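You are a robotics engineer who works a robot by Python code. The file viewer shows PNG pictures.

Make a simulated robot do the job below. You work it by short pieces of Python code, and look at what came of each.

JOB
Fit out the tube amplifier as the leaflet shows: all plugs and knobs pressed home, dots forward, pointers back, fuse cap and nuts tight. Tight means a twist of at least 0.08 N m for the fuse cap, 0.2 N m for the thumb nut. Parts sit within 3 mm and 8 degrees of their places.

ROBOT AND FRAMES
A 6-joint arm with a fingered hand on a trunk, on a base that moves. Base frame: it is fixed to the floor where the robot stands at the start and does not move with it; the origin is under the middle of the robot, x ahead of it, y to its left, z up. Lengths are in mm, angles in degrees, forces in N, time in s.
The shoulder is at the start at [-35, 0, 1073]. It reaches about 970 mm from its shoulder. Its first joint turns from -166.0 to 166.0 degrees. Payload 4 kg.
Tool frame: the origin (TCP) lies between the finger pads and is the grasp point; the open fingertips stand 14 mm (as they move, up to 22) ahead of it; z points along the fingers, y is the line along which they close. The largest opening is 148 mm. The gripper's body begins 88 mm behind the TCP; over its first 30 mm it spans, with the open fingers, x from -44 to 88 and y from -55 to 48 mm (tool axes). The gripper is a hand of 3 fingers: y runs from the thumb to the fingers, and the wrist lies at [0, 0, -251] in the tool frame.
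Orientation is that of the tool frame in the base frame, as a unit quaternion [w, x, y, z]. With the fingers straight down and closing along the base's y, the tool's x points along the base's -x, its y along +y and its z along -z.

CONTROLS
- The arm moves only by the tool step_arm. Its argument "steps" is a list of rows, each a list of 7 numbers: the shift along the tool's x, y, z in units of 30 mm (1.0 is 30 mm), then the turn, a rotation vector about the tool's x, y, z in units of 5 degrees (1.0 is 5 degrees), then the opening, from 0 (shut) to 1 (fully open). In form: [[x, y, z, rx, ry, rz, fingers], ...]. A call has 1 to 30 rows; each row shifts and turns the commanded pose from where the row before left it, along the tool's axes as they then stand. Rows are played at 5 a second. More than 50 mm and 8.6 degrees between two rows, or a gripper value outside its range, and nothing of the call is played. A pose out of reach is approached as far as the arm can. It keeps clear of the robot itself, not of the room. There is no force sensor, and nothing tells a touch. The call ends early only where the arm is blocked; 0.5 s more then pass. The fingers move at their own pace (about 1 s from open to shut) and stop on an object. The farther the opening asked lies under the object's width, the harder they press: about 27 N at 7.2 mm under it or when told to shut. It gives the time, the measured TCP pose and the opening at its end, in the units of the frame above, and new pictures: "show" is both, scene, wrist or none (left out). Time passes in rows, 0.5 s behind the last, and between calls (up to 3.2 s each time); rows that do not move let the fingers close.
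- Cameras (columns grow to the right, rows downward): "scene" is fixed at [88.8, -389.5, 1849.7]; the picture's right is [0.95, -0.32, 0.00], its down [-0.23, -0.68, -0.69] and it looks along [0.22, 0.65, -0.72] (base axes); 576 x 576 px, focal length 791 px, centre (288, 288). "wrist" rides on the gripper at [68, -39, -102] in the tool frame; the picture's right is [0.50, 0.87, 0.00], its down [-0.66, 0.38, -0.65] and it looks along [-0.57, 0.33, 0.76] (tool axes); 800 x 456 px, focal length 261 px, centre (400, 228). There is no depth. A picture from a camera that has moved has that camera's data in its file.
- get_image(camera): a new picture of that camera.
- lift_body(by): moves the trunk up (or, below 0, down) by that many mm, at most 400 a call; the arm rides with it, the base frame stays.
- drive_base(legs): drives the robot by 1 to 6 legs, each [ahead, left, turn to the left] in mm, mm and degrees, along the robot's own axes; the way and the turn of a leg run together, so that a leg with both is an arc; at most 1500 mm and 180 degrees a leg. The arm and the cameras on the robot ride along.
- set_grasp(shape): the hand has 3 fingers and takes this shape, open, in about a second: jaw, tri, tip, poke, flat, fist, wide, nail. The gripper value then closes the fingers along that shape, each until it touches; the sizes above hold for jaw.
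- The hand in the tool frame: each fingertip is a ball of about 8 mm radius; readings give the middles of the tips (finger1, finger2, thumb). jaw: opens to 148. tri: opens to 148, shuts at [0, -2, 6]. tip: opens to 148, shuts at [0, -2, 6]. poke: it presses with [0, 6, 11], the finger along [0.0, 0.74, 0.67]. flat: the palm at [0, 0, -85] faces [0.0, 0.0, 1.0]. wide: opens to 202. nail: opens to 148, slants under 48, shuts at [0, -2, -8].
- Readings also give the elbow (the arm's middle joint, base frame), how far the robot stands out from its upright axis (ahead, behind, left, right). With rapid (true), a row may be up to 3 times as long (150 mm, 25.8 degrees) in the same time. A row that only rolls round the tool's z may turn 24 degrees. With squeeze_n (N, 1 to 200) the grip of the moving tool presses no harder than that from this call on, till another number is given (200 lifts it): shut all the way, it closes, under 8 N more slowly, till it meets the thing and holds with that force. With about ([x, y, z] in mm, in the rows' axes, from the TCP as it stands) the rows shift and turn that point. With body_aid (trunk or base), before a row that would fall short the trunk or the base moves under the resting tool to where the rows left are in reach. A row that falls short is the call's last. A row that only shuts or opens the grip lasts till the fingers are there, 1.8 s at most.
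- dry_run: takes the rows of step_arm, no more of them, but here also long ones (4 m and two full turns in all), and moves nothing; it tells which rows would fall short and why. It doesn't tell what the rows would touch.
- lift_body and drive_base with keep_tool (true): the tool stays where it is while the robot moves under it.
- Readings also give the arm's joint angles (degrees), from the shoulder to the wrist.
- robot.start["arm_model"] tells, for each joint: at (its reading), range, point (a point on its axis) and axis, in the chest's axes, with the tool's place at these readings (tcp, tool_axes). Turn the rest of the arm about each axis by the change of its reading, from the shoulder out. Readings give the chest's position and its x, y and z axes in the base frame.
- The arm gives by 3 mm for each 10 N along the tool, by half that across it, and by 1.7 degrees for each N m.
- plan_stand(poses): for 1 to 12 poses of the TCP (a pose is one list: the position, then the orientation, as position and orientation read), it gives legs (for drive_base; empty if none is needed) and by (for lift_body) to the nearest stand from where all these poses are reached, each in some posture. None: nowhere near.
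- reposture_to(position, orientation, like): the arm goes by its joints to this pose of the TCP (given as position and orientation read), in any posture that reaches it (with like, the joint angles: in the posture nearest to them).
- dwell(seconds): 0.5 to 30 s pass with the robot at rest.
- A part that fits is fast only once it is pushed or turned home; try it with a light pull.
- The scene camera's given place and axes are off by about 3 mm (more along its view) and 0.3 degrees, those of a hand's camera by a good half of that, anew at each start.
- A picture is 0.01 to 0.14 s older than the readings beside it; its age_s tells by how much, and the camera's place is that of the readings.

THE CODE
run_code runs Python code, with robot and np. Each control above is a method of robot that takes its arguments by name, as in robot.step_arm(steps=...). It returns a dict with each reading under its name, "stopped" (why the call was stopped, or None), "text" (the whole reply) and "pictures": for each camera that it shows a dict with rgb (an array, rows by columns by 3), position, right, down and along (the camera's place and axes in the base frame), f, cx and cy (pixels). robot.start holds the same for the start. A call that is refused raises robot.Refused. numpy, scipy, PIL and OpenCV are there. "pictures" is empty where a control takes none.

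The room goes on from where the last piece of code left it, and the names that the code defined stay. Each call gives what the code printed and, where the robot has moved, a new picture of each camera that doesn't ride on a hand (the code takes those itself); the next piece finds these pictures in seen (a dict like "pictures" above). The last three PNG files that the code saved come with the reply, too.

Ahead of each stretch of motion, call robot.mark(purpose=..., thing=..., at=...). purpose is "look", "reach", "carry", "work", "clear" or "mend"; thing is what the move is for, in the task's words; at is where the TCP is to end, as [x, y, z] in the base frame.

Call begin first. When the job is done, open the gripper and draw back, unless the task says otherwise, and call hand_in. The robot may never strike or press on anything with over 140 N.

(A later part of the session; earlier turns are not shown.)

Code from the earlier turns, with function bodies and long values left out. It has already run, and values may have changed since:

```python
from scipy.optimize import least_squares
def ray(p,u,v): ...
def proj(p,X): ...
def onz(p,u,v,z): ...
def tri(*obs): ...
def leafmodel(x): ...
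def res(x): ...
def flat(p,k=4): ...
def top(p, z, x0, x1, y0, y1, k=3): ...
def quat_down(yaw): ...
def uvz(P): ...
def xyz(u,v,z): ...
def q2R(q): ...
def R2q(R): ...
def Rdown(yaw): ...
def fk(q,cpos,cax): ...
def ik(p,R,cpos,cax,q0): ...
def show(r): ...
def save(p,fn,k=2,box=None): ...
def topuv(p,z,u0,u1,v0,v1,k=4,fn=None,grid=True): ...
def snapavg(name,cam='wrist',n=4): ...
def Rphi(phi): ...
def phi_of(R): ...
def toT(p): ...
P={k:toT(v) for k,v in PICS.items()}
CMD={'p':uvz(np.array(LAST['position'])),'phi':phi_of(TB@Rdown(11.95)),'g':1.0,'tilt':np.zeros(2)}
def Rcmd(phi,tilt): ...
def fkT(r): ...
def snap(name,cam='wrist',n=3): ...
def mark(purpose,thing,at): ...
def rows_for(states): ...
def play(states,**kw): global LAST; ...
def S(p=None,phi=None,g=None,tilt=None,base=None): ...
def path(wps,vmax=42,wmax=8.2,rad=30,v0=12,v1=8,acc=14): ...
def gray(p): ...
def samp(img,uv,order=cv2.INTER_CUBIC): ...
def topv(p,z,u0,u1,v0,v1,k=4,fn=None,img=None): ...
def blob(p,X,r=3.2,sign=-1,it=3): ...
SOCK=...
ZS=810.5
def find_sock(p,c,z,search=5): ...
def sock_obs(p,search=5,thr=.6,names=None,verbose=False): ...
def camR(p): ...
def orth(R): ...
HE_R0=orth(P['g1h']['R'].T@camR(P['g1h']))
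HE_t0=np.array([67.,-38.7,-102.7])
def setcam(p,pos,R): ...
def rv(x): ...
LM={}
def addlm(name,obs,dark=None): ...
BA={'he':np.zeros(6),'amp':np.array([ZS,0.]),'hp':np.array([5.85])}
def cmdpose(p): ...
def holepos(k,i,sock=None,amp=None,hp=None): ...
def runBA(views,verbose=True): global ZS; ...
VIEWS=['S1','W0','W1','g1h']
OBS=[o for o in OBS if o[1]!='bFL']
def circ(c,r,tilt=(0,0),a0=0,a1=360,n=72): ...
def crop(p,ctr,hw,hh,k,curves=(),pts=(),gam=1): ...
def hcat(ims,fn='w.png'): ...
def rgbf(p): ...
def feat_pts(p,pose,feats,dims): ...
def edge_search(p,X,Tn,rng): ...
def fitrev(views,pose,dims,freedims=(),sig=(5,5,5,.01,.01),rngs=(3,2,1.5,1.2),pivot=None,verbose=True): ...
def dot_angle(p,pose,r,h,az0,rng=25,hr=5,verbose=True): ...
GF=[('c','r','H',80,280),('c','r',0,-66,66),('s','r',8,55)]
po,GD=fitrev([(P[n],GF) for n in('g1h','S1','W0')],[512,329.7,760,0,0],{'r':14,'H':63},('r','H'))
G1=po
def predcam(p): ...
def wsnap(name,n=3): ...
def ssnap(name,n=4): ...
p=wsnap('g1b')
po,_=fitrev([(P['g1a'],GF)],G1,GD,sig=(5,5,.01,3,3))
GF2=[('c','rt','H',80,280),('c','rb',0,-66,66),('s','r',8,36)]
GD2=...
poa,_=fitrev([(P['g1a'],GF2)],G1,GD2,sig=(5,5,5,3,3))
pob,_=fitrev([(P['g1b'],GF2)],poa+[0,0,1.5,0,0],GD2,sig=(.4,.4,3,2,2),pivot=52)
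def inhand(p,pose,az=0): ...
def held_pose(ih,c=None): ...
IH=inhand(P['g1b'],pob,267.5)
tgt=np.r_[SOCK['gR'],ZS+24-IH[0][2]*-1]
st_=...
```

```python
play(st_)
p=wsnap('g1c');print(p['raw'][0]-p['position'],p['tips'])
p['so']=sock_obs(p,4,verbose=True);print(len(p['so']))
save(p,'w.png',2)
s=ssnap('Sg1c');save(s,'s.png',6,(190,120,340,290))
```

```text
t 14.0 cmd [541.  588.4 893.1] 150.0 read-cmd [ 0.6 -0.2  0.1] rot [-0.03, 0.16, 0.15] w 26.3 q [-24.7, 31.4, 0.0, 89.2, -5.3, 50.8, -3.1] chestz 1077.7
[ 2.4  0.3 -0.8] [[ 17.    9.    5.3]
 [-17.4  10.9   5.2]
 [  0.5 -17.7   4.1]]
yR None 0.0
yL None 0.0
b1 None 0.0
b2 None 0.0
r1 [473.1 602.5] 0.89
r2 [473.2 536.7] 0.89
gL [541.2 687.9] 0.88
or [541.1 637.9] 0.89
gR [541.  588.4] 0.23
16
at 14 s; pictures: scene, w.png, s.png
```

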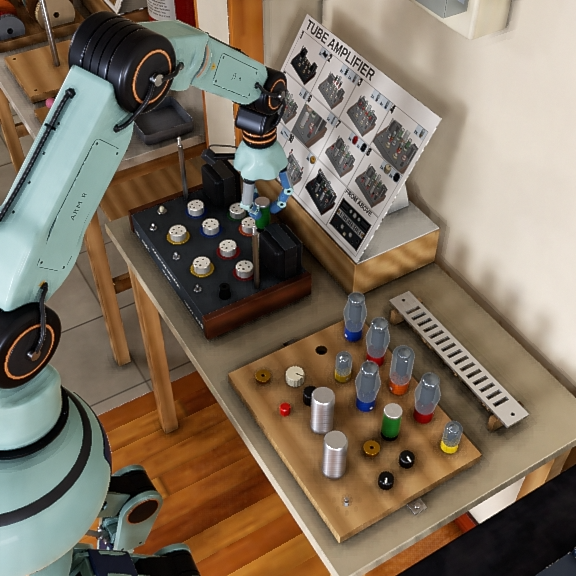

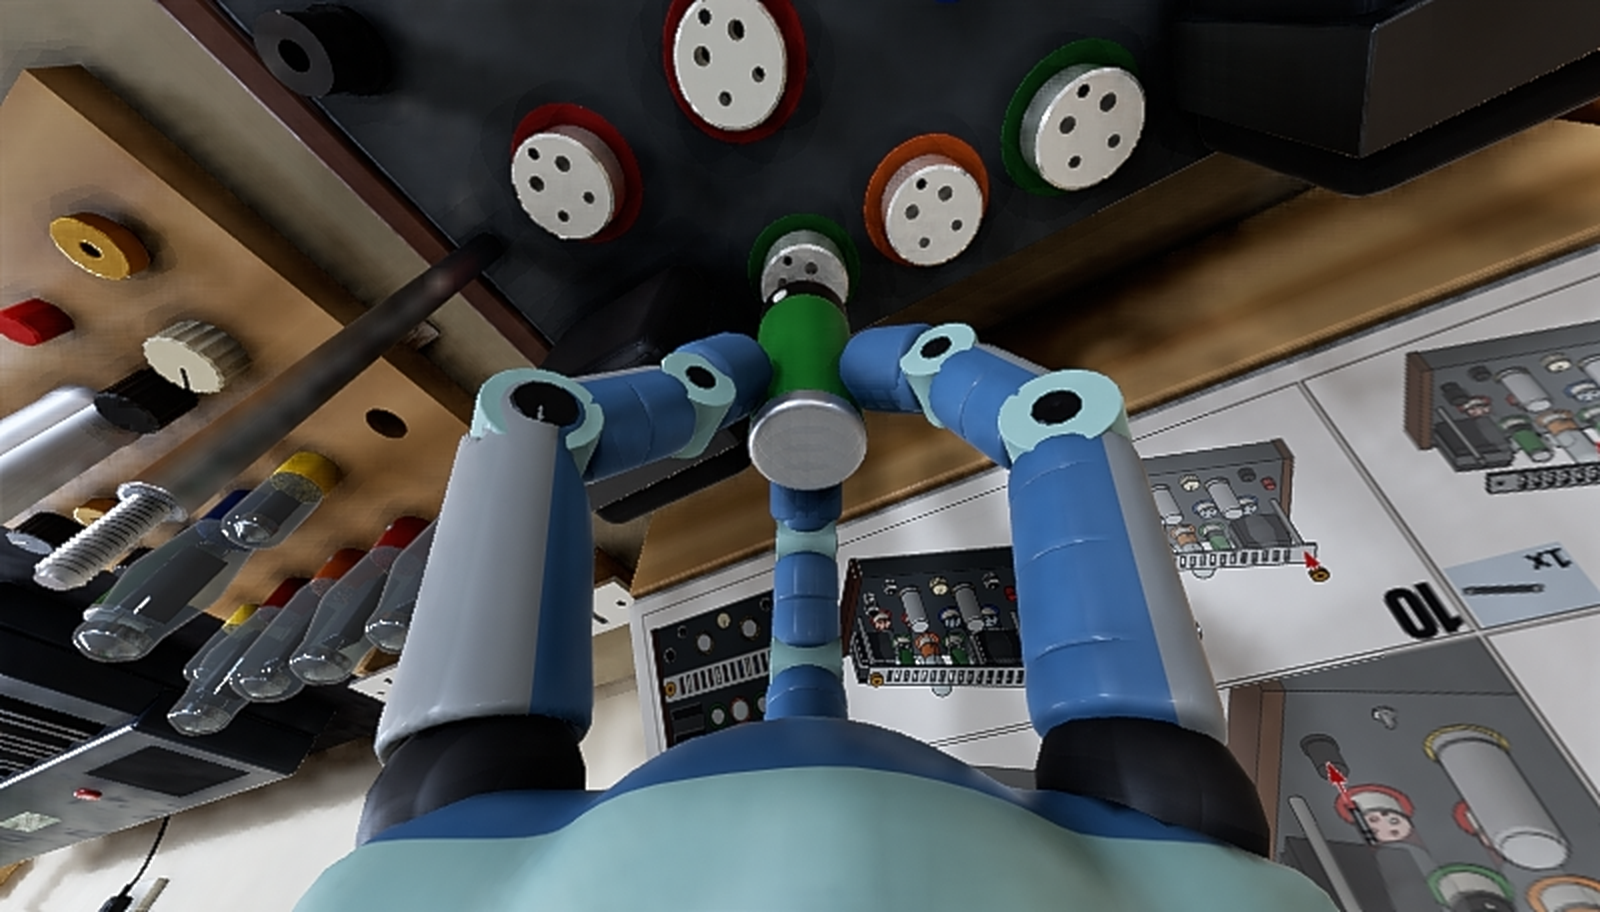

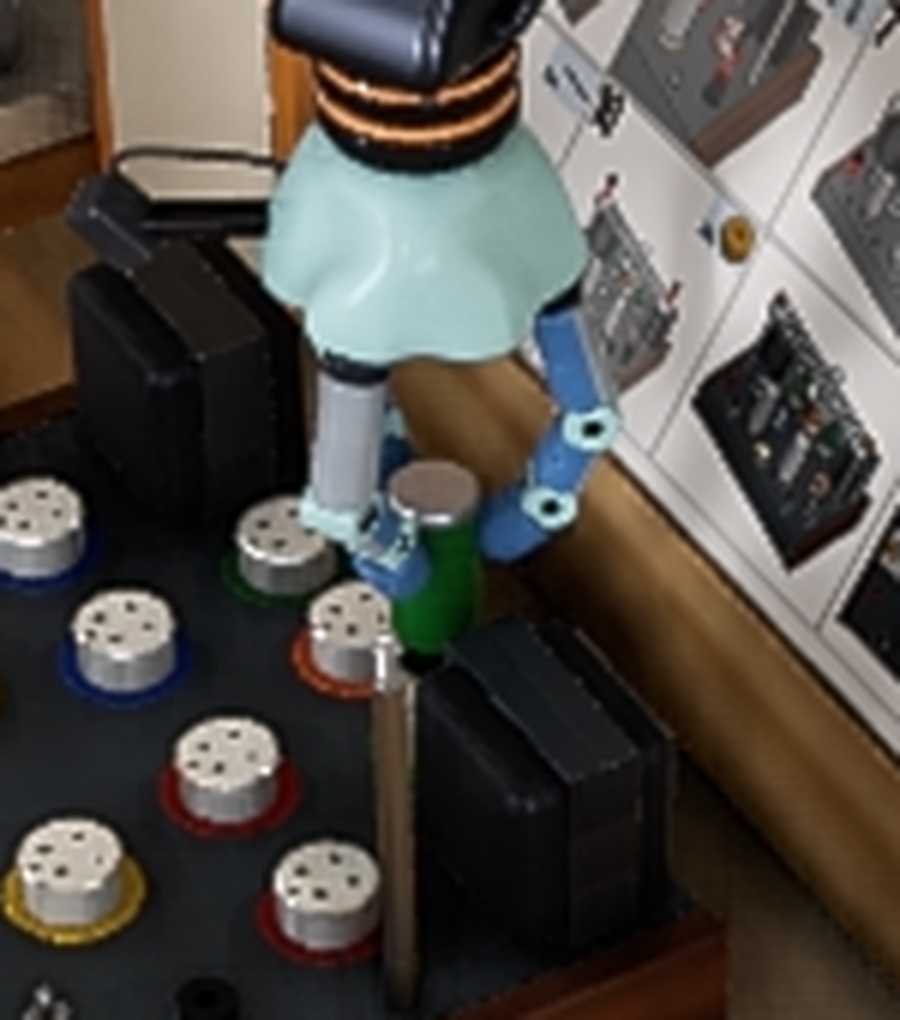

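```python
p=P['g1c']
px,con,bg=blob(p,holepos('gR',0),3.6);print(px,con,bg,onz(p,*px,ZS)-holepos('gR',0));p['so'].append(('gR',0,px))
addlm('nutL',[('g1c',(91/2,249/2))],5)
addlm('creamin',[('g1a',(200+903/3,40+8/3))]);OBS.pop()
VIEWS.append('g1c');runBA(VIEWS)
def actual(p):
    """true tool pose of a registered wrist picture"""
    R=camR(p)@(rv(BA['he'][3:])@HE_R0).T;return p['position']-R@(HE_t0+BA['he'][:3]),R
def carry_pose(pa,pose,az,pb):
    """pose of a held thing in picture pa -> the same in-hand pose in picture pb"""
    M=camR(pb)@camR(pa).T;c=pb['position']+M@(np.array(pose[:3])-pa['position']);Rw=M@rv([pose[3],pose[4],0])@rv([0,0,az]);z=Rw[:,2];tilt=np.degrees([-z[1],z[0]]);Rz_=rv([tilt[0],tilt[1],0]).T@Rw
    return np.r_[c,tilt],np.degrees(np.arctan2(Rz_[1,0],Rz_[0,0]))%360
pr,az=carry_pose(P['g1b'],pob,267.5,p);print(np.round(pr,2).tolist(),az)
po,_=fitrev([(p,GF2)],pr,GD2,sig=(.4,.4,2,2,2),pivot=52);dot_angle(p,po,14.5,7,az,hr=4)
po2,_=fitrev([(p,GF2),(P['Sg1c'],[('c','rt','H',80,280),('s','r',14,36)])],pr,GD2,sig=(1,1,2,2,2),pivot=52)
cur=[circ(po[:3],GD2['rb'],po[3:]),circ(po[:3]+rv([po[3],po[4],0])@[0,0,GD2['H']],GD2['rt'],po[3:]),circ([*SOCK['gR'],ZS],16)]
hcat([crop(p,proj(p,po[:3]+[0,0,25]),45,75,7,cur,[holepos('gR',i) for i in range(5)],gam=.7)])
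```

```text
[405.6 134.4] 97.58714 104.77837 [-0.  -0.1  0. ]
S1 d [-0.82, -1.08, -1.34, -0.03, 0.03, 0.15] rms 0.13 37 []
W0 d [-0.21, -0.09, -0.53, 0.04, -0.01, -0.14] rms 0.13 16 []
W1 d [-0.03, -0.01, -0.09, 0.05, -0.03, -0.06] rms 0.09 31 []
g1h d [0.1, 0.01, -0.06, -0.06, 0.02, -0.07] rms 0.12 21 []
g1c d [-0.04, 0.02, 0.2, 0.02, 0.0, 0.13] rms 0.08 18 []
he [0.28, -2.09, -0.34, -0.12, 0.17, 0.15] amp [811.93, -0.07] 5.74
{'yR': [409.1, 586.8], 'yL': [409.4, 690.6], 'b1': [473.3, 740.5], 'b2': [473.1, 674.5], 'r1': [473.0, 602.6], 'r2': [473.0, 536.7], 'gL': [541.2, 688.4], 'or': [541.1, 638.4], 'gR': [541.0, 588.5]}
{'nutL': [390.2, 325.7, 771.6], 'plL': [699.3, 341.8, 773.2], 'g1top': [511.8, 329.3, 822.1], 'plBL': [722.0, 355.7, 773.1], 'creamin': [439.1, 297.8, 775.9], 'postLtip': [472.3, 786.6, 947.0]}
[540.68, 588.19, 836.54, 0.05, 0.09] 179.65468215940336
fit [540.69, 588.17, 836.89, -0.23, 0.17] {} med px [0.13] n [(64, 85)]
dot [182.5, 8.4] contrast 277 width deg 19.5
fit [540.89, 588.06, 836.07, 0.08, 0.79] {} med px [0.1, 0.36] n [(64, 85), (58, 62)]
crop origin 357 104 k 7
at 14 s; pictures: w.png
```

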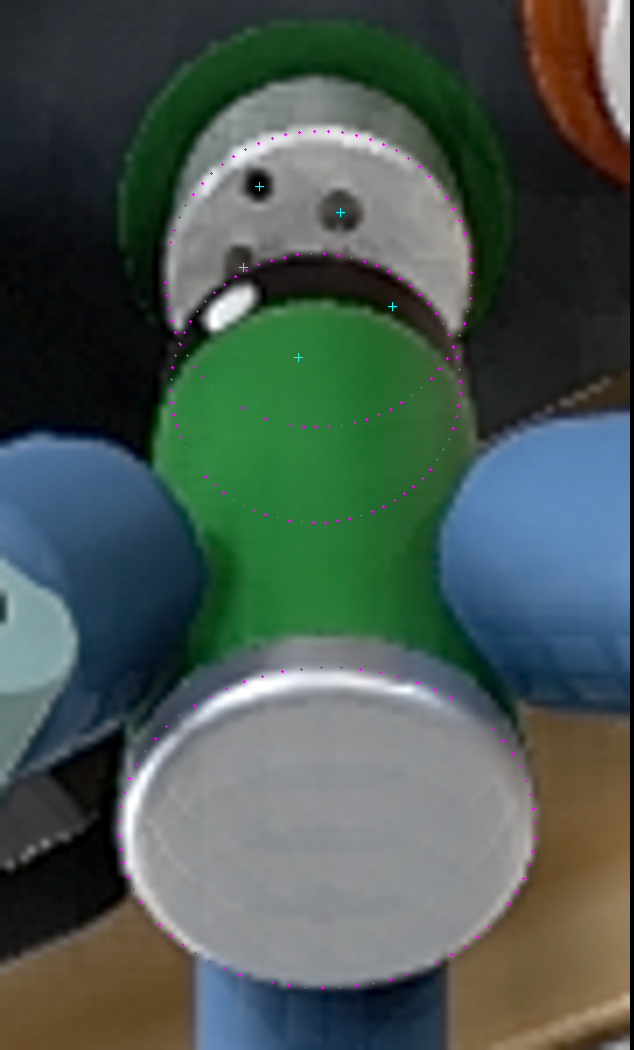

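```python
hcat([crop(P[n],(402,155),26,22,12,gam=.8) for n in('g1a','g1b','g1c')])
for n,q in(('g1a',poa),('g1b',pob),('g1c',po)):
    for r in(13.8,14.5): dot_angle(P[n],q,r,7,268 if n!='g1c' else 180,hr=5)
```

```text
crop origin 376 133 k 12
crop origin 376 133 k 12
crop origin 376 133 k 12
dot [270.8, 6.5] contrast 168 width deg 23.0
dot [268.7, 8.6] contrast 173 width deg 21.5
dot [268.7, 6.8] contrast 177 width deg 22.5
dot [266.8, 8.7] contrast 186 width deg 21.0
dot [184.9, 6.4] contrast 261 width deg 21.0
dot [182.5, 8.4] contrast 275 width deg 19.5
at 14 s; pictures: w.png
```

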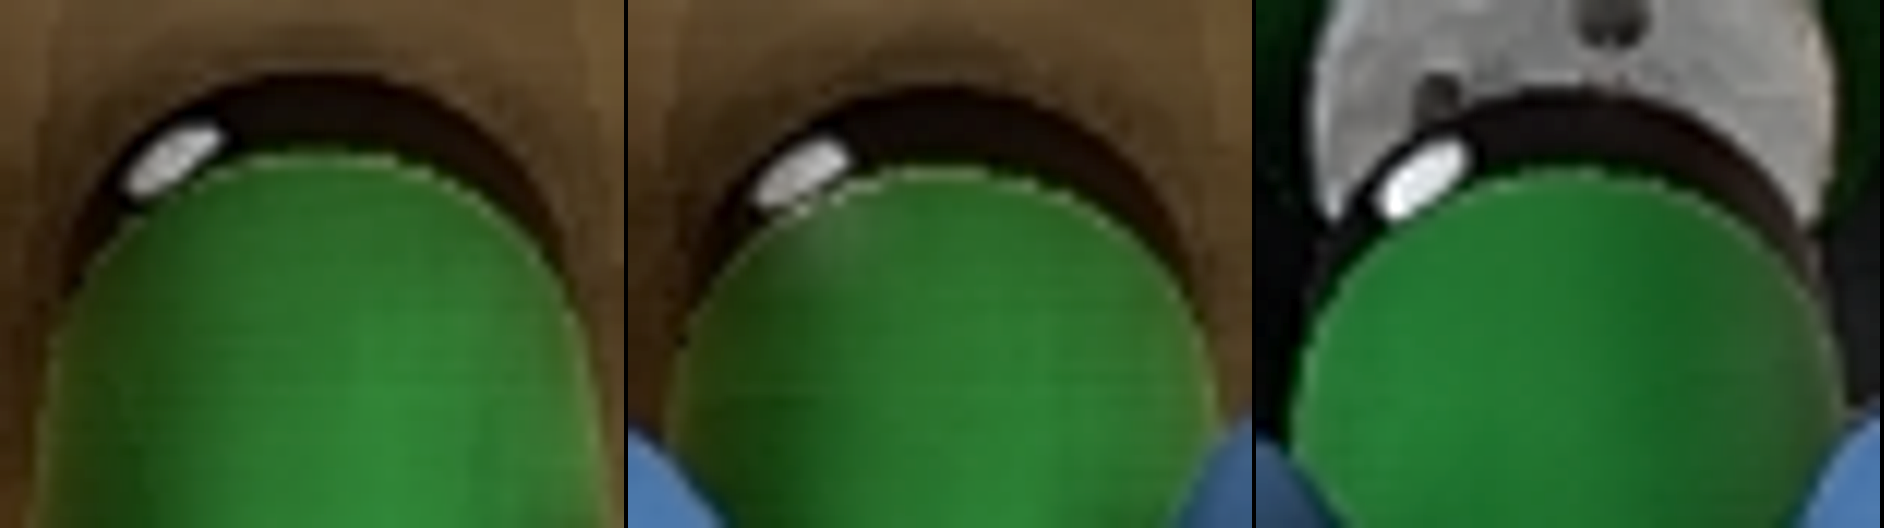

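```python
def register(p,search=3,extra=(),verbose=True,thr=.6):
    """refine a wrist picture's camera on the amplifier's holes, with the commanded pose as prior"""
    predcam(p);p['so']=sock_obs(p,search,thr)
    X=[holepos(k,i) for k,i,_ in p['so']]+[e[0] for e in extra];px=[o[2] for o in p['so']]+[e[1] for e in extra]
    if len(X)<3: print('no register',len(X));return None
    t,R=cmdpose(p);X=np.array(X);px=np.array(px)
    def cam(d): R2=rv(d[3:])@R;return t+d[:3]+R2@(HE_t0+BA['he'][:3]),R2@rv(BA['he'][3:])@HE_R0
    def f(d):
        pos,Rc=cam(d);Y=(X-pos)@Rc;return np.r_[((Y[:,:2]/Y[:,2:]*p['f']+[p['cx'],p['cy']]-px)/.2).ravel(),d[:3]/[.7,.7,2],d[3:]/.2]
    s=least_squares(f,np.zeros(6),loss='soft_l1',f_scale=2);p['d']=s.x;setcam(p,*cam(s.x))
    if verbose: print('reg n',len(X),'d',np.round(s.x,2).tolist(),'rms',round(float(np.sqrt((s.fun[:-6]**2).mean())*.2),2))
    return s.x
def down(x,y,zs,phi=None,tilt=None): return [S([x,y,z],phi,None,tilt) for z in zs]
mark('work','green capacitor',[541.3,588.7,866])
x,y=CMD['p'][:2]+[.3,.3];z=CMD['p'][2]
play(down(x,y,z-np.array([4,9,14,18,22,25,27.5]),147.7))
p=wsnap('g1d');register(p);pr,az=carry_pose(P['g1c'],po,182.5,p);print(np.round(pr,2).tolist(),az)
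po3,_=fitrev([(p,GF2)],pr,GD2,sig=(.5,.5,3,2,2),pivot=52);dot_angle(p,po3,14.5,8,180,hr=4)
hcat([crop(p,proj(p,po3[:3]+[0,0,25]),45,70,7,gam=.7)])
```

```text
t 15.9 cmd [541.3 588.7 865.6] 147.7 read-cmd [-0.4  0.6  7.6] rot [0.0, 0.0, -0.06] w 26.3 q [-24.6, 33.4, 0.0, 89.6, -5.4, 48.3, -0.5] chestz 1077.8
reg n 16 d [0.13, 0.76, 6.29, 0.11, -0.07, -0.08] rms 0.11
[541.22, 589.31, 815.48, -0.14, 0.1] 179.9882954639173
fit [540.5, 589.19, 816.17, -0.4, 0.78] {} med px [0.1] n [(63, 85)]
dot [181.1, 8.1] contrast 244 width deg 21.0
crop origin 356 109 k 7
at 16 s; pictures: scene, w.png
```

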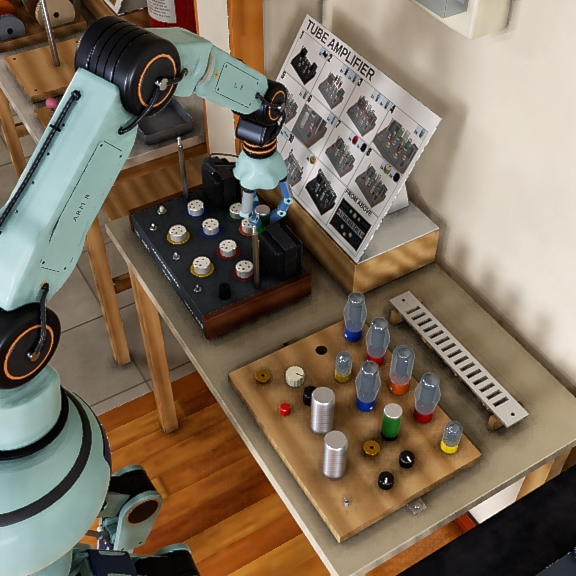

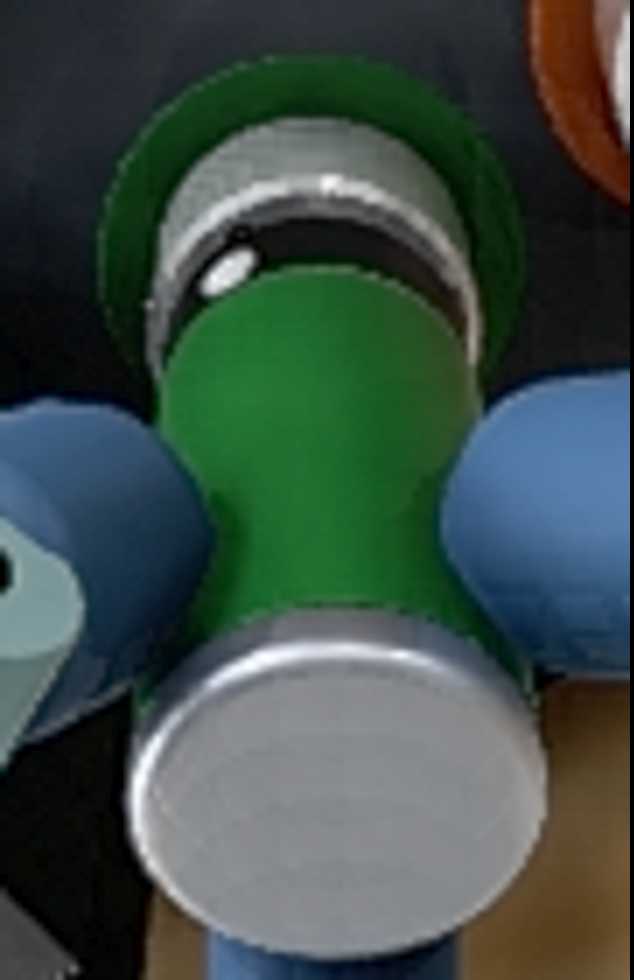

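```python
x,y,z=CMD['p']
play(down(x,y-.4,z-np.array([1.5,3,4])))
p=wsnap('g1e');register(p);pr,az=carry_pose(P['g1d'],po3,181,p);print(np.round(pr,2).tolist(),az)
po4,_=fitrev([(p,GF2)],pr,GD2,sig=(.5,.5,3,2,2),pivot=52);dot_angle(p,po4,14.5,8,180,hr=4);print(p['tips'])
hcat([crop(p,proj(p,po4[:3]+[0,0,25]),45,70,7,gam=.7)])
```

```text
t 16.8 cmd [541.3 588.3 861.6] 147.7 read-cmd [ 0.6 -0.3  7.7] rot [0.11, -0.23, 0.09] w 27.1 q [-24.5, 33.6, 0.0, 89.7, -5.4, 47.9, -0.6] chestz 1077.8
reg n 16 d [0.05, 0.84, 7.93, 0.22, -0.11, 0.08] rms 0.12
[540.46, 588.97, 813.8, -0.29, 0.74] 181.16262929309494
fit [538.98, 589.99, 814.42, 0.88, 2.2] {} med px [0.21] n [(69, 85)]
dot [180.8, 10.4] contrast 237 width deg 18.5
[[ 17.    9.    5.3]
 [-16.3  10.3   5.2]
 [  0.3 -18.6   3.7]]
crop origin 356 107 k 7
at 17 s; pictures: scene, w.png
```

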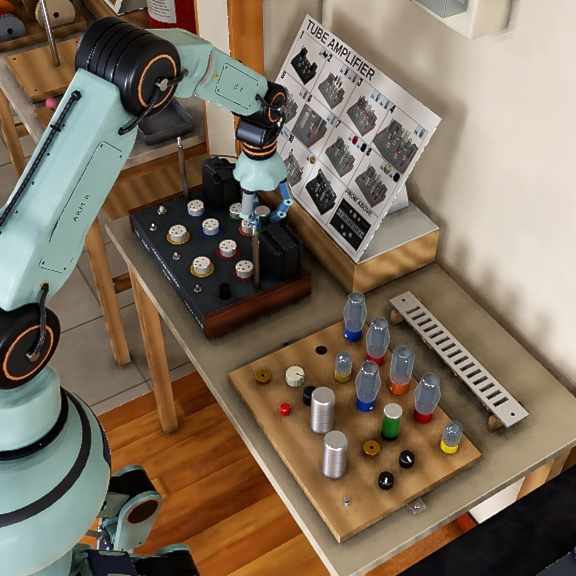

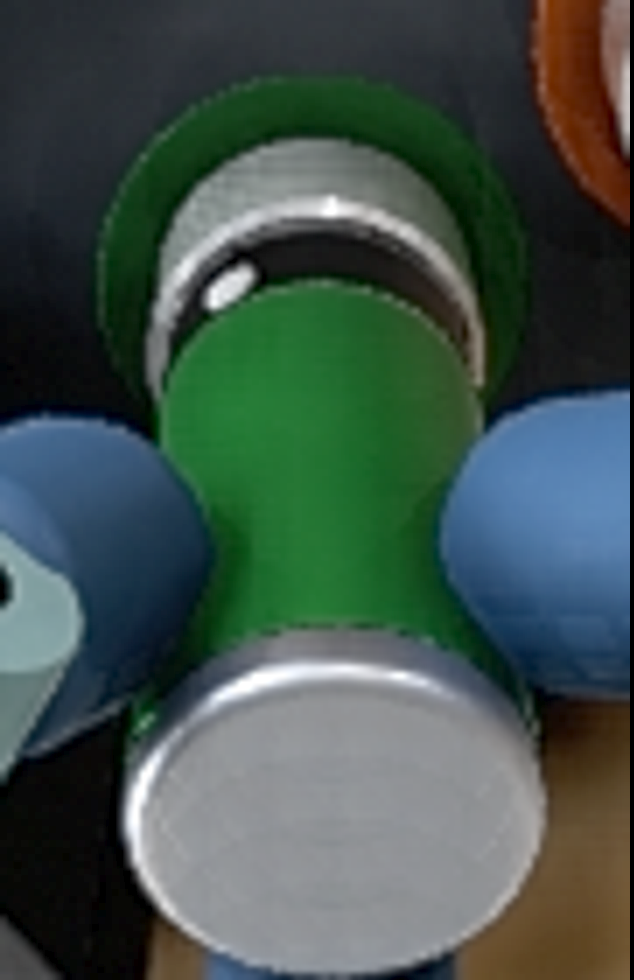

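```python
for n in('g1d','g1e'):
    p=P[n]
    for z0 in (812,815,818):
        fitrev([(p,GF2)],[*SOCK['gR'],z0,0,0],GD2,sig=(.15,.15,5,1,1))
p=P['g1e']
s=ssnap('Sg1e')
cs=[circ([*SOCK['gR'],ZS],GD2['rb']),circ([*SOCK['gR'],ZS+GD2['H']],GD2['rt']),circ([*SOCK['gR'],ZS],16)]
hcat([crop(p,proj(p,[*SOCK['gR'],ZS+25]),45,70,7,cs,gam=.7),crop(s,proj(s,[*SOCK['gR'],ZS+45]),24,28,16,cs,gam=.7)])
```

```text
fit [540.93, 588.81, 815.07, -0.21, 1.35] {} med px [0.26] n [(66, 85)]
fit [540.92, 588.8, 815.1, -0.24, 1.32] {} med px [0.2] n [(66, 85)]
fit [540.92, 588.8, 815.14, -0.26, 1.28] {} med px [0.21] n [(66, 85)]
fit [540.92, 588.74, 813.17, 0.24, 1.29] {} med px [0.21] n [(64, 85)]
fit [540.93, 588.74, 813.32, 0.16, 1.14] {} med px [0.19] n [(63, 85)]
fit [541.17, 588.55, 820.48, -1.71, -0.77] {} med px [0.33] n [(37, 85)]
crop origin 356 109 k 7
crop origin 237 191 k 16
at 17 s; pictures: w.png
```

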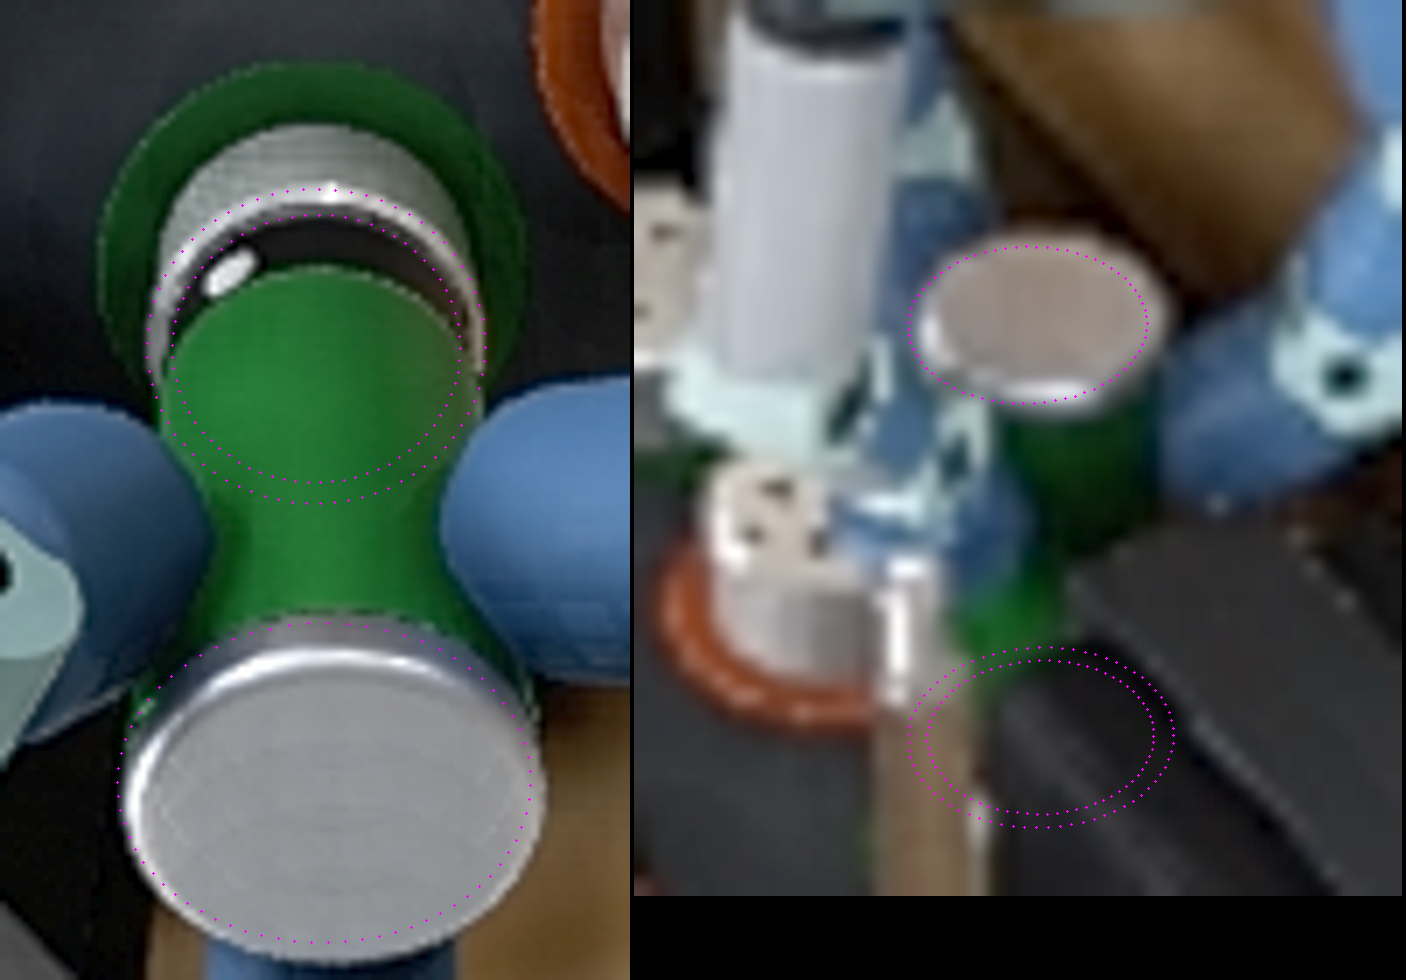

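```python
x,y,z=CMD['p']
play(down(x-.3,y-.3,z-np.array([1.5,3.5])))
p=wsnap('g1f');register(p)
po5,_=fitrev([(p,GF2)],[*SOCK['gR'],812.5,0,.5],GD2,sig=(.15,.15,5,1,1));dot_angle(p,po5,14.5,8,180,hr=4);print(p['tips'])
hcat([crop(p,proj(p,[*SOCK['gR'],ZS+25]),45,70,7,cs,gam=.7)])
```

```text
t 17.4 cmd [541.  588.  858.1] 147.7 read-cmd [0.3 0.8 9.5] rot [0.2, -0.3, -0.06] w 27.8 q [-24.5, 33.6, 0.0, 89.9, -5.4, 47.5, -0.6] chestz 1078.0
reg n 10 d [0.07, 1.14, 10.62, 0.31, -0.09, -0.0] rms 0.12
fit [540.88, 588.71, 812.8, 0.18, 0.73] {} med px [0.29] n [(59, 85)]
dot [181.1, 7.5] contrast 232 width deg 20.0
[[ 17.2   9.5   4.2]
 [-16.1   9.4   3.2]
 [  0.3 -18.6   3.7]]
crop origin 356 110 k 7
at 17 s; pictures: scene, w.png
```

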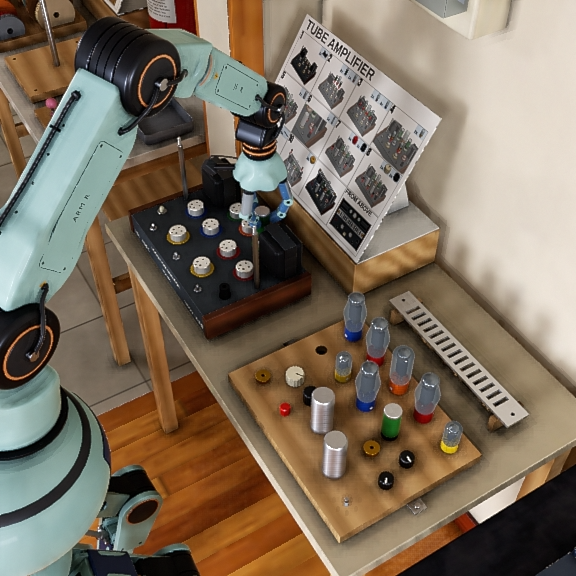

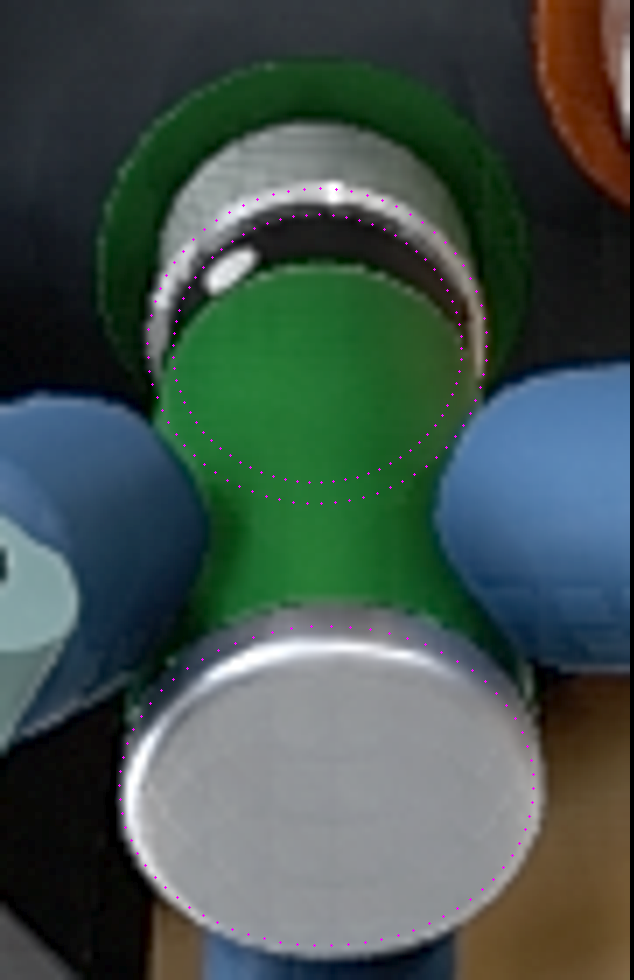

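```python
x,y,z=CMD['p']
play(down(x,y-.3,z-np.array([1.5,3])))
p=wsnap('g1g');register(p,thr=.5)
po5,_=fitrev([(p,GF2)],[*SOCK['gR'],812.5,0,.5],GD2,sig=(.15,.15,5,1,1));print(p['tips'])
for n in('g1e','g1f','g1g'): fitrev([(P[n],[('c','rt','H',80,280)])],[*SOCK['gR'],812.5,0,0],GD2,sig=(.01,.01,5,1,1))
def canon(p,c,k=10,hw=30):
    return topv(p,c[2],c[0]-hw,c[0]+hw,c[1]-hw,c[1]+hw,k)
hcat([canon(P[n],[*SOCK['gR'],ZS],9,26) for n in('g1d','g1e','g1f','g1g')])
```

```text
t 18.1 cmd [541.  587.7 855.1] 147.7 read-cmd [ 0.2  0.9 12. ] rot [0.39, -0.44, -0.06] w 28.3 q [-24.4, 33.6, 0.0, 90.0, -5.3, 47.3, -0.6] chestz 1078.0
reg n 4 d [0.16, 1.31, 11.79, 0.09, 0.03, -0.11] rms 0.13
fit [540.92, 588.69, 811.41, 0.24, 0.55] {} med px [0.18] n [(61, 85)]
[[ 16.9   8.4   3.6]
 [-16.1   9.4   3.2]
 [  0.3 -18.6   3.7]]
fit [541.0, 588.55, 814.6, -0.75, -0.18] {} med px [0.08] n [(34, 34)]
fit [541.0, 588.55, 813.89, -0.6, -0.42] {} med px [0.08] n [(34, 34)]
fit [541.0, 588.55, 812.16, -0.34, -0.24] {} med px [0.09] n [(34, 34)]
at 18 s; pictures: scene, w.png
```

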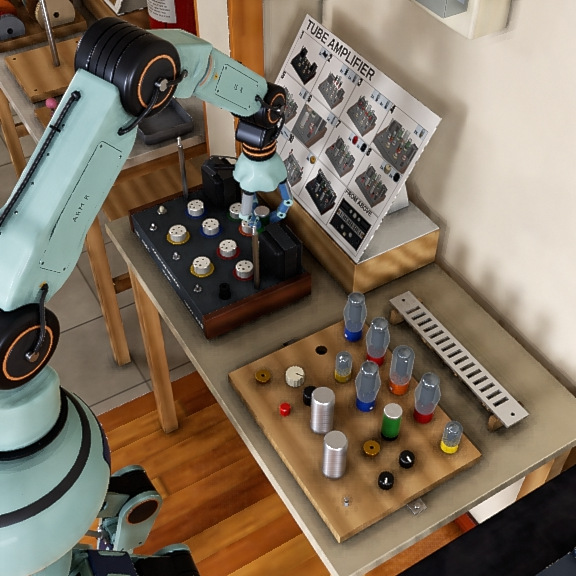

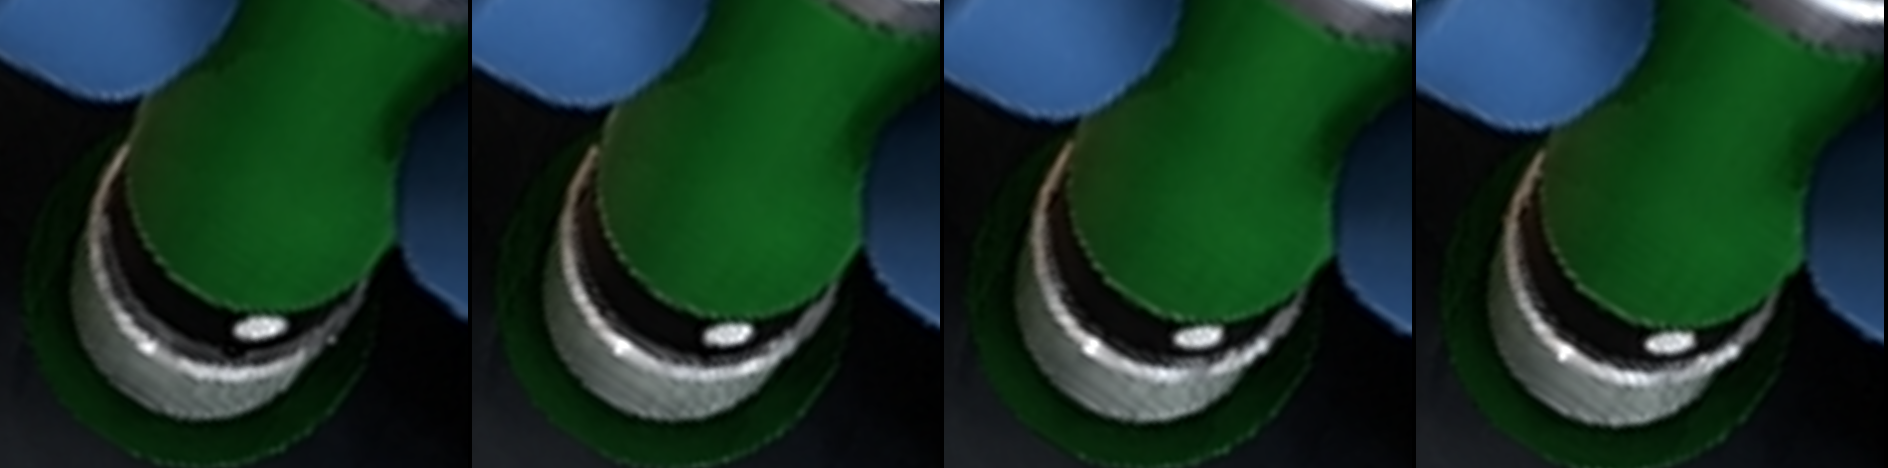

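```python
def register(p,search=3,extra=(),verbose=True,thr=.55,names=None):
    t,R=cmdpose(p);dz=p['tcp'][2]-t[2];d0=np.zeros(6);d0[2]=dz if abs(dz)>2.5 else 0;load=abs(d0[2])
    def cam(d): R2=rv(d[3:])@R;return t+d[:3]+R2@(HE_t0+BA['he'][:3]),R2@rv(BA['he'][3:])@HE_R0
    setcam(p,*cam(d0));p['so']=sock_obs(p,search,thr,names)
    X=[holepos(k,i) for k,i,_ in p['so']]+[e[0] for e in extra];px=[o[2] for o in p['so']]+[e[1] for e in extra]
    if len(X)<3: print('no register',len(X));p['d']=d0;return None
    X=np.array(X);px=np.array(px)
    def f(d):
        pos,Rc=cam(d);Y=(X-pos)@Rc;return np.r_[((Y[:,:2]/Y[:,2:]*p['f']+[p['cx'],p['cy']]-px)/.2).ravel(),(d-d0)[:3]/[.6+.1*load,.6+.1*load,1.],d[3:]/(.15+.04*load)]
    s=least_squares(f,d0,loss='soft_l1',f_scale=2);p['d']=s.x;setcam(p,*cam(s.x))
    if verbose: print('reg n',len(X),'d',np.round(s.x,2).tolist(),'rms',round(float(np.sqrt((s.fun[:-6]**2).mean())*.2),2))
    return s.x
for n in('g1d','g1e','g1f','g1g'):
    register(P[n]);print(P[n]['cmd']['p'][2]+P[n]['d'][2]);q,_=fitrev([(P[n],GF2)],[*SOCK['gR'],813,0,.5],GD2,sig=(.15,.15,5,1,1));dot_angle(P[n],q*[1,1,0,0,0]+[0,0,ZS,0,0],14.3,8,180)
hcat([canon(P[n],[*SOCK['gR'],ZS],9,26) for n in('g1d','g1e','g1f','g1g')])
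```

```text
reg n 16 d [-0.06, 0.82, 6.42, 0.06, -0.24, -0.08] rms 0.12
872.0532432942675
fit [540.92, 588.77, 814.94, -0.16, 1.43] {} med px [0.19] n [(65, 85)]
dot [181.1, 10.8] contrast 241 width deg 21.0
reg n 16 d [-0.08, 0.87, 8.01, 0.19, -0.23, 0.08] rms 0.12
869.638491335744
fit [540.92, 588.72, 813.02, 0.32, 1.41] {} med px [0.2] n [(63, 85)]
dot [181.8, 9.0] contrast 244 width deg 20.0
reg n 16 d [-0.18, 1.13, 10.86, 0.3, -0.34, -0.0] rms 0.12
868.9924462851603
fit [540.89, 588.71, 813.0, 0.21, 0.48] {} med px [0.25] n [(58, 85)]
dot [181.8, 8.2] contrast 233 width deg 21.0
reg n 16 d [-0.29, 1.33, 13.4, 0.35, -0.47, -0.03] rms 0.11
868.5304250716794
fit [540.87, 588.68, 812.58, 0.48, 0.55] {} med px [0.22] n [(58, 85)]
dot [182.1, 7.9] contrast 225 width deg 22.0
at 18 s; pictures: w.png
```

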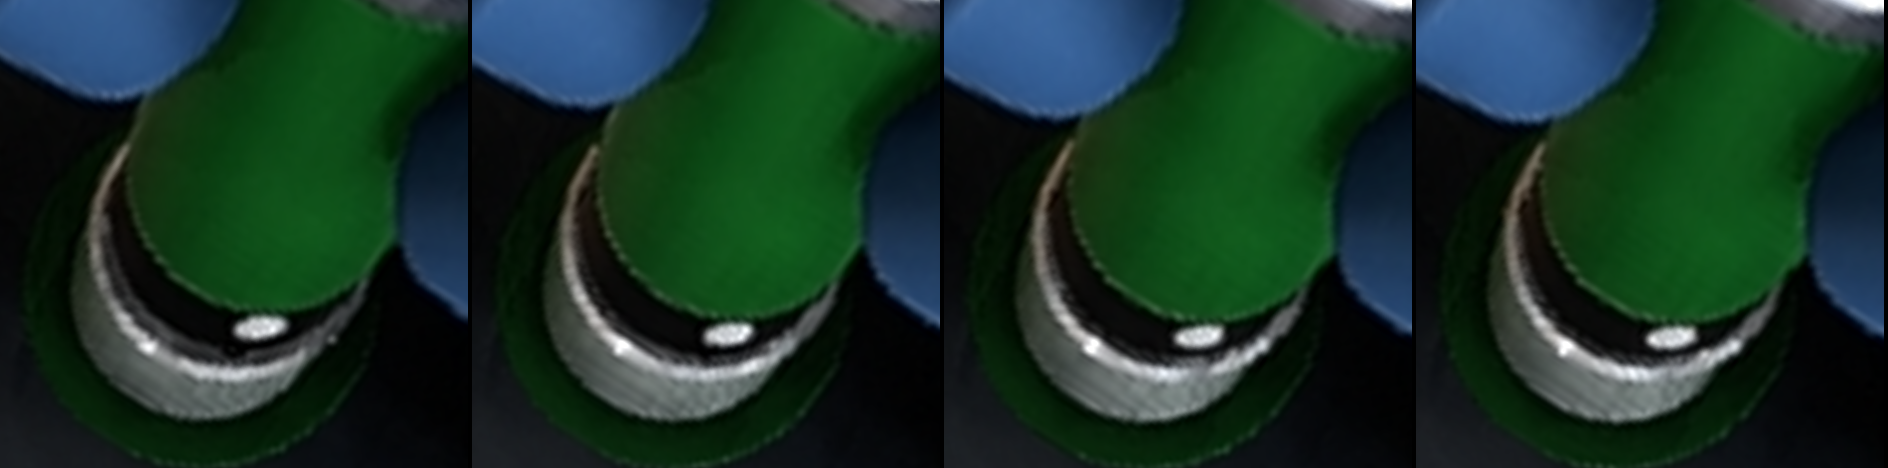

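```python
def toolray(u,v):
    Rc=rv(BA['he'][3:])@HE_R0;return HE_t0+BA['he'][:3],Rc@np.array([(u-400)/260.8,(v-228)/260.8,1])
e1=np.array([np.cos(np.pi/6),.5,0]);n1=np.array([-.5,np.cos(np.pi/6),0])
for nm,k,d in[('open82',(606,193),(587.5,129)),('39.5',(574,195),(510,157.5)),('30',(200+1058/3,40+476/3),(200+868/3,40+375/3)),('19.5',(528,203),(467.5,173))]:
    o=[]
    for px,lat in((k,-11.4),(d,-8.5)):
        c,r=toolray(*px);X=c+r*(lat-c@n1)/(r@n1);o.append((round(X@e1,1),round(X[2],1)))
    print(nm,o)
s=P['S1'];W=P['W0']
sx=lambda x,y:(245+x/8,285+y/8);wx=lambda x,y:(150+x/6,10+y/6)
for k,a,b in[('b1top',(893,103),(1292,1467)),('r1top',(1082,305),(1019,1408)),('ortop',(1275,538),(738,1329)),('b2top',(1001,660),(722,1119)),('y1top',(795,568),(1092,1092)),('can1',(627,882),(776,705)),('can2',(727,1237),(283,398)),('cream',(401,703),(1329,785)),('fcap',(523,848),(1112,725)),('jewel',(321,972),(1158,490)),('kB',(1130,1540),(178,505)),('fuse',(812,1712),(98,98))]:
    X,e=tri((s,*sx(*a)),(W,*wx(*b)));LM['_'+k]=X;print(k,X,e)
TOPS={k[1:]:LM.pop(k) for k in list(LM) if k[0]=='_'}
print('g2',onz(s,*sx(1185,1005),824.5),'r2',onz(s,*sx(1487,757),TOPS['b2top'][2]),'y2',onz(s,*sx(1672,1138),TOPS['y1top'][2]),'nutR',onz(s,*sx(1014,1299),771.6),'kA',onz(s,*sx(1296,1372),TOPS['kB'][2]),'plR',onz(s,1538/3,1242/3,773.2))
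G2,_=fitrev([(s,GF)],[*onz(s,*sx(1185,1005),824.5)[:2],760,0,0],GD,sig=(5,5,.01,.01,.01))
dot_angle(W,G2,14.3,7.5,100,rng=35)
```

```text
open82 [(np.float64(64.8), np.float64(-47.3)), (np.float64(77.2), np.float64(-13.2))]
39.5 [(np.float64(58.9), np.float64(-43.8)), (np.float64(52.1), np.float64(-8.8))]
30 [(np.float64(54.2), np.float64(-42.1)), (np.float64(44.3), np.float64(-7.3))]
19.5 [(np.float64(48.2), np.float64(-39.9)), (np.float64(35.4), np.float64(-5.7))]
b1top [579.8 329.7 856.3] [0.0, 0.0]
r1top [580.1 261.5 856.4] [0.7, 0.7]
ortop [579.7 193.8 851. ] [1.0, 1.0]
b2top [511.2 193.2 858.1] [0.5, 0.5]
y1top [511.4 261.6 814.7] [0.1, 0.1]
can1 [426.6 196.9 840.3] [0.3, 0.3]
can2 [398.8 119.5 840.3] [0.2, 0.2]
cream [437.8 298.7 776.5] [0.2, 0.2]
fcap [436.7 249.4 782.8] [0.6, 0.6]
jewel [388.6 250.1 773.4] [0.4, 0.4]
kB [452.2  56.6 775.8] [0.6, 0.6]
fuse [380.8  58.1 775.7] [0.1, 0.1]
g2 [510.7 125.6 824.5] r2 [579.  125.1 858.1] y2 [577.8  57.  814.7] nutR [466.6 113.7 771.6] kA [502.3  69.9 775.8] plR [699.2  46.  773.2]
fit [511.15, 125.7, 760.0, -0.0, 0.0] {} med px [0.16] n [(82, 85)]
dot [88.1, 6.2] contrast 138 width deg 17.0
at 18 s; pictures: none, as the robot has not moved
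```

```python
PROF={'green':[(14.4,0),(14.4,65)],'power':[(15.5,0),(15.5,22),(20,55),(14.5,80),(14,94),(9,98)],'rect':[(16,0),(16,20),(19.5,28),(19.5,80),(10,92)],'small':[(13.5,0),(13.5,48),(7,56)],'can':[(19.3,0),(19.3,81)],
'cream':[(16,0),(16,17)],'knob':[(12.5,0),(12.5,16)],'fcap':[(13.5,0),(13.5,23)],'jewel':[(9,0),(9,14)],'nut':[(13.5,0),(13.5,12)],'fuse':[(3.3,0),(3.3,16)],'post':[(5.5,0),(5.5,135),(3,135),(3,153)],'sock':[(16,0),(16,18)],'holder':[(10,0),(10,28)],'shaft':[(6,0),(3,14)]}
OB={'g2':('green',511.2,125.7,760),'b1':('power',579.8,329.7,760),'r1':('power',580,261.5,760),'or':('rect',579.7,193.6,760),'r2':('power',579.3,125.3,760),'b2':('power',511.3,193.5,760),'y1':('small',511.4,261.6,760),'y2':('small',579,57.3,760),
'can1':('can',426.6,196.9,760),'can2':('can',398.8,119.5,760),'cream':('cream',437.8,298.7,760),'fcap':('fcap',436.7,249.4,760),'jewel':('jewel',388.6,250.1,760),'kB':('knob',452.2,56.6,760),'kA':('knob',502.3,69.9,760),'fuse':('fuse',380.8,58.1,760),'nutL':('nut',390.2,325.7,760),'nutR':('nut',466.6,113.7,760),
'g1':('green',*SOCK['gR'],ZS),'postL':('post',473,786.6,794),'postR':('post',473,490.5,794),'holder':('holder',413,503.5,794)}
for k in SOCK: OB['s_'+k]=('sock',*SOCK[k],794)
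BOX={'trL':([512,716,794],[572,788,871]),'trR':([512,489,794],[572,561,871]),'deck':([358,478,740],[568,800,795]),'board':([344,25,740],[612,370,760]),'stand':([640,415,740],[800,850,829])}
def dist_rev(Q,prof,c):
    r=np.hypot(Q[:,0]-c[0],Q[:,1]-c[1]);h=Q[:,2]-c[2];pl=[(0,0)]+list(prof)+[(0,prof[-1][1])];q=np.stack([r,h],-1);d=np.full(len(Q),1e9)
    for a,b in zip(pl[:-1],pl[1:]):
        a=np.array(a,float);b=np.array(b,float);t=np.clip((q-a)@(b-a)/max(1e-9,(b-a)@(b-a)),0,1);d=np.minimum(d,np.linalg.norm(q-a-t[:,None]*(b-a),axis=1))
    ins=(h>0)&(h<prof[-1][1])&(r<np.interp(h,[x[1] for x in prof],[x[0] for x in prof]));return np.where(ins,-d,d)
def hand_spheres(w):
    rt=w/2+8;xs=[8,19.5,30,39.5,60,82]
    kn=[np.interp(rt,xs,[41,48.2,54.2,58.9,65,64.8]),np.interp(rt,xs,[-38,-39.9,-42.1,-43.8,-46.5,-47.3])];di=[np.interp(rt,xs,[25,35.4,44.3,52.1,66,77.2]),np.interp(rt,xs,[-4,-5.7,-7.3,-8.8,-11,-13.2])]
    ch=np.array([[35,-88,11],[*kn,12],[*di,9.5],[rt,6,8]]);L=np.vstack([a+(b-a)*np.linspace(0,1,6)[:,None] for a,b in zip(ch[:-1],ch[1:])]);out=[]
    for a in np.radians([30,150,270]): out.append(np.stack([L[:,0]*np.cos(a),L[:,0]*np.sin(a),L[:,1],L[:,2]],-1))
    out.append([[72,-42,-110,20],[0,0,-130,50]]+[[30*np.cos(a),30*np.sin(a),-105,20] for a in np.radians(np.arange(0,360,30))]);return np.vstack(out)
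def clearance(s,w=None,skip=(),held=None,top=2):
    H=hand_spheres(s['g']*148 if w is None else w)
    if held is not None: H=np.vstack([H,[[0,0,z,held[1]] for z in np.linspace(0,max(0,held[0]-held[1]),6)]])
    Q=s['p']+H[:,:3]@Rcmd(s['phi'],s['tilt']).T;o=[]
    for k,v in OB.items():
        if k not in skip: o.append((round(float((dist_rev(Q,PROF[v[0]],v[1:])-H[:,3]).min()),1),k))
    for k,(a,b) in BOX.items():
        if k not in skip: o.append((round(float((np.linalg.norm(np.maximum(0,np.maximum(np.array(a)-Q,Q-np.array(b))),axis=1)-H[:,3]).min()),1),k))
    lf=(Q-[645,0,829])@np.array([-np.cos(.54),0,np.sin(.54)])-H[:,3];m=(Q[:,1]>400-H[:,3])&(Q[:,2]>815)
    if m.any(): o.append((round(float(lf[m].min()),1),'leaflet'))
    return sorted(o)[:top]
def checkpath(sts,**kw):
    A=[S()]+sts;best={}
    for a,b in zip(A[:-1],A[1:]):
        for t in(.25,.5,.75,1):
            s={k:a[k]+(b[k]-a[k])*t for k in a}
            for d,k in clearance(s,**kw):
                if d<best.get(k,(1e9,))[0]: best[k]=(d,np.round(s['p']).tolist())
    o=sorted(best.items(),key=lambda x:x[1][0])[:3];print('rows',len(sts),'clear',o);return o[0][1][0]
for ph in(88,103,118,133): print(ph,clearance(S([511.2,125.7,818],ph,.28),skip=['g2']),'|',ph+92,clearance(S([*SOCK['gL'],868],ph+92,.28)))
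print('now',clearance(S([*SOCK['gR'],868],148,.28),skip=['g1']))
```

```text
88 [(8.0, 'r2'), (21.1, 'or')] | 180 [(-8.9, 'trL'), (39.9, 'g1')]
103 [(17.1, 'or'), (19.3, 'r2')] | 195 [(-7.7, 'trL'), (32.3, 'g1')]
118 [(10.7, 'b2'), (19.7, 'or')] | 210 [(-0.7, 'trL'), (29.5, 'g1')]
133 [(-1.8, 'b2'), (21.5, 'r2')] | 225 [(-7.8, 'trL'), (32.5, 'g1')]
now [(-2.0, 'trR'), (42.3, 's_or')]
at 18 s; pictures: none, as the robot has not moved
```

```python
BOX.pop('trL');BOX.pop('trR')
BOX.update(trL=([529,717,794],[555,789,871]),trL2=([513,722,794],[571,784,864]),trR=([529,488,794],[555,560,871]),trR2=([513,493,794],[571,555,864]))
print(clearance(S([*SOCK['gR'],868],148,.24),skip=['g1']),clearance(S([*SOCK['gL'],871],206,.24)))
def release(zrest,g):
    x,y,z=CMD['p'];n=2 if zrest-z>6 else 1
    return [S([x,y,z+(zrest-z)*(i+1)/n]) for i in range(n)]+[S([x,y,zrest],g=g)]
def chain(*parts):
    """parts: callables that give states from the commanded pose; joined into one list"""
    keep={k:np.copy(v) for k,v in CMD.items()};out=[]
    for f in parts:
        o=f();out+=o;CMD.update({k:np.copy(v) for k,v in o[-1].items()})
    CMD.update(keep);return out
rel=release(868.5,.24)
go=chain(lambda:rel,lambda:path([S([541,588.3,935],146),S([535,545,975],143,.28),S([525,430,975],135,.3),S([511.2,125.7,930],116,.3),S([511.2,125.7,880],116,.3)],rad=40,v0=8))
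checkpath(go,skip=['g1'])
mark('clear','green capacitor',[541,588,935]);play(go[:len(rel)+3])
mark('reach','second green capacitor',[511.2,125.7,821]);play(go[len(rel)+3:])
p=wsnap('g2h');G2,_=fitrev([(p,GF2)],[511.2,125.7,759.8,0,0],GD2,sig=(5,5,.01,.01,.01));dot_angle(p,G2,14.3,8,88)
save(p,'w.png',2)
```

```text
[(6.8, 'trR2'), (8.7, 'trR')] [(7.8, 'trL2'), (8.9, 'trL')]
rows 19 clear [('trR', (6.1, [541.0, 588.0, 857.0])), ('trR2', (6.2, [541.0, 588.0, 868.0])), ('postR', (26.6, [532.0, 508.0, 974.0]))]
t 20.2 cmd [538.9 572.9 948.4] 145.0 read-cmd [ 0.7 -1.4  1. ] rot [0.02, -0.16, 0.12] w 36.7 q [-23.6, 25.7, 0.0, 88.9, -4.6, 56.4, 0.2] chestz 1077.9
t 23.2 cmd [511.2 125.7 880. ] 116.0 read-cmd [ 1.4 -0.1 -0.5] rot [0.16, -0.02, 0.03] w 44.9 q [26.6, 30.2, 0.0, 94.5, 6.2, 46.7, -27.2] chestz 1077.9
fit [509.56, 125.27, 759.8, 0.0, 0.0] {} med px [0.25] n [(76, 85)]
dot [96.1, 7.9] contrast 146 width deg 13.0
at 23 s; pictures: scene, w.png
```

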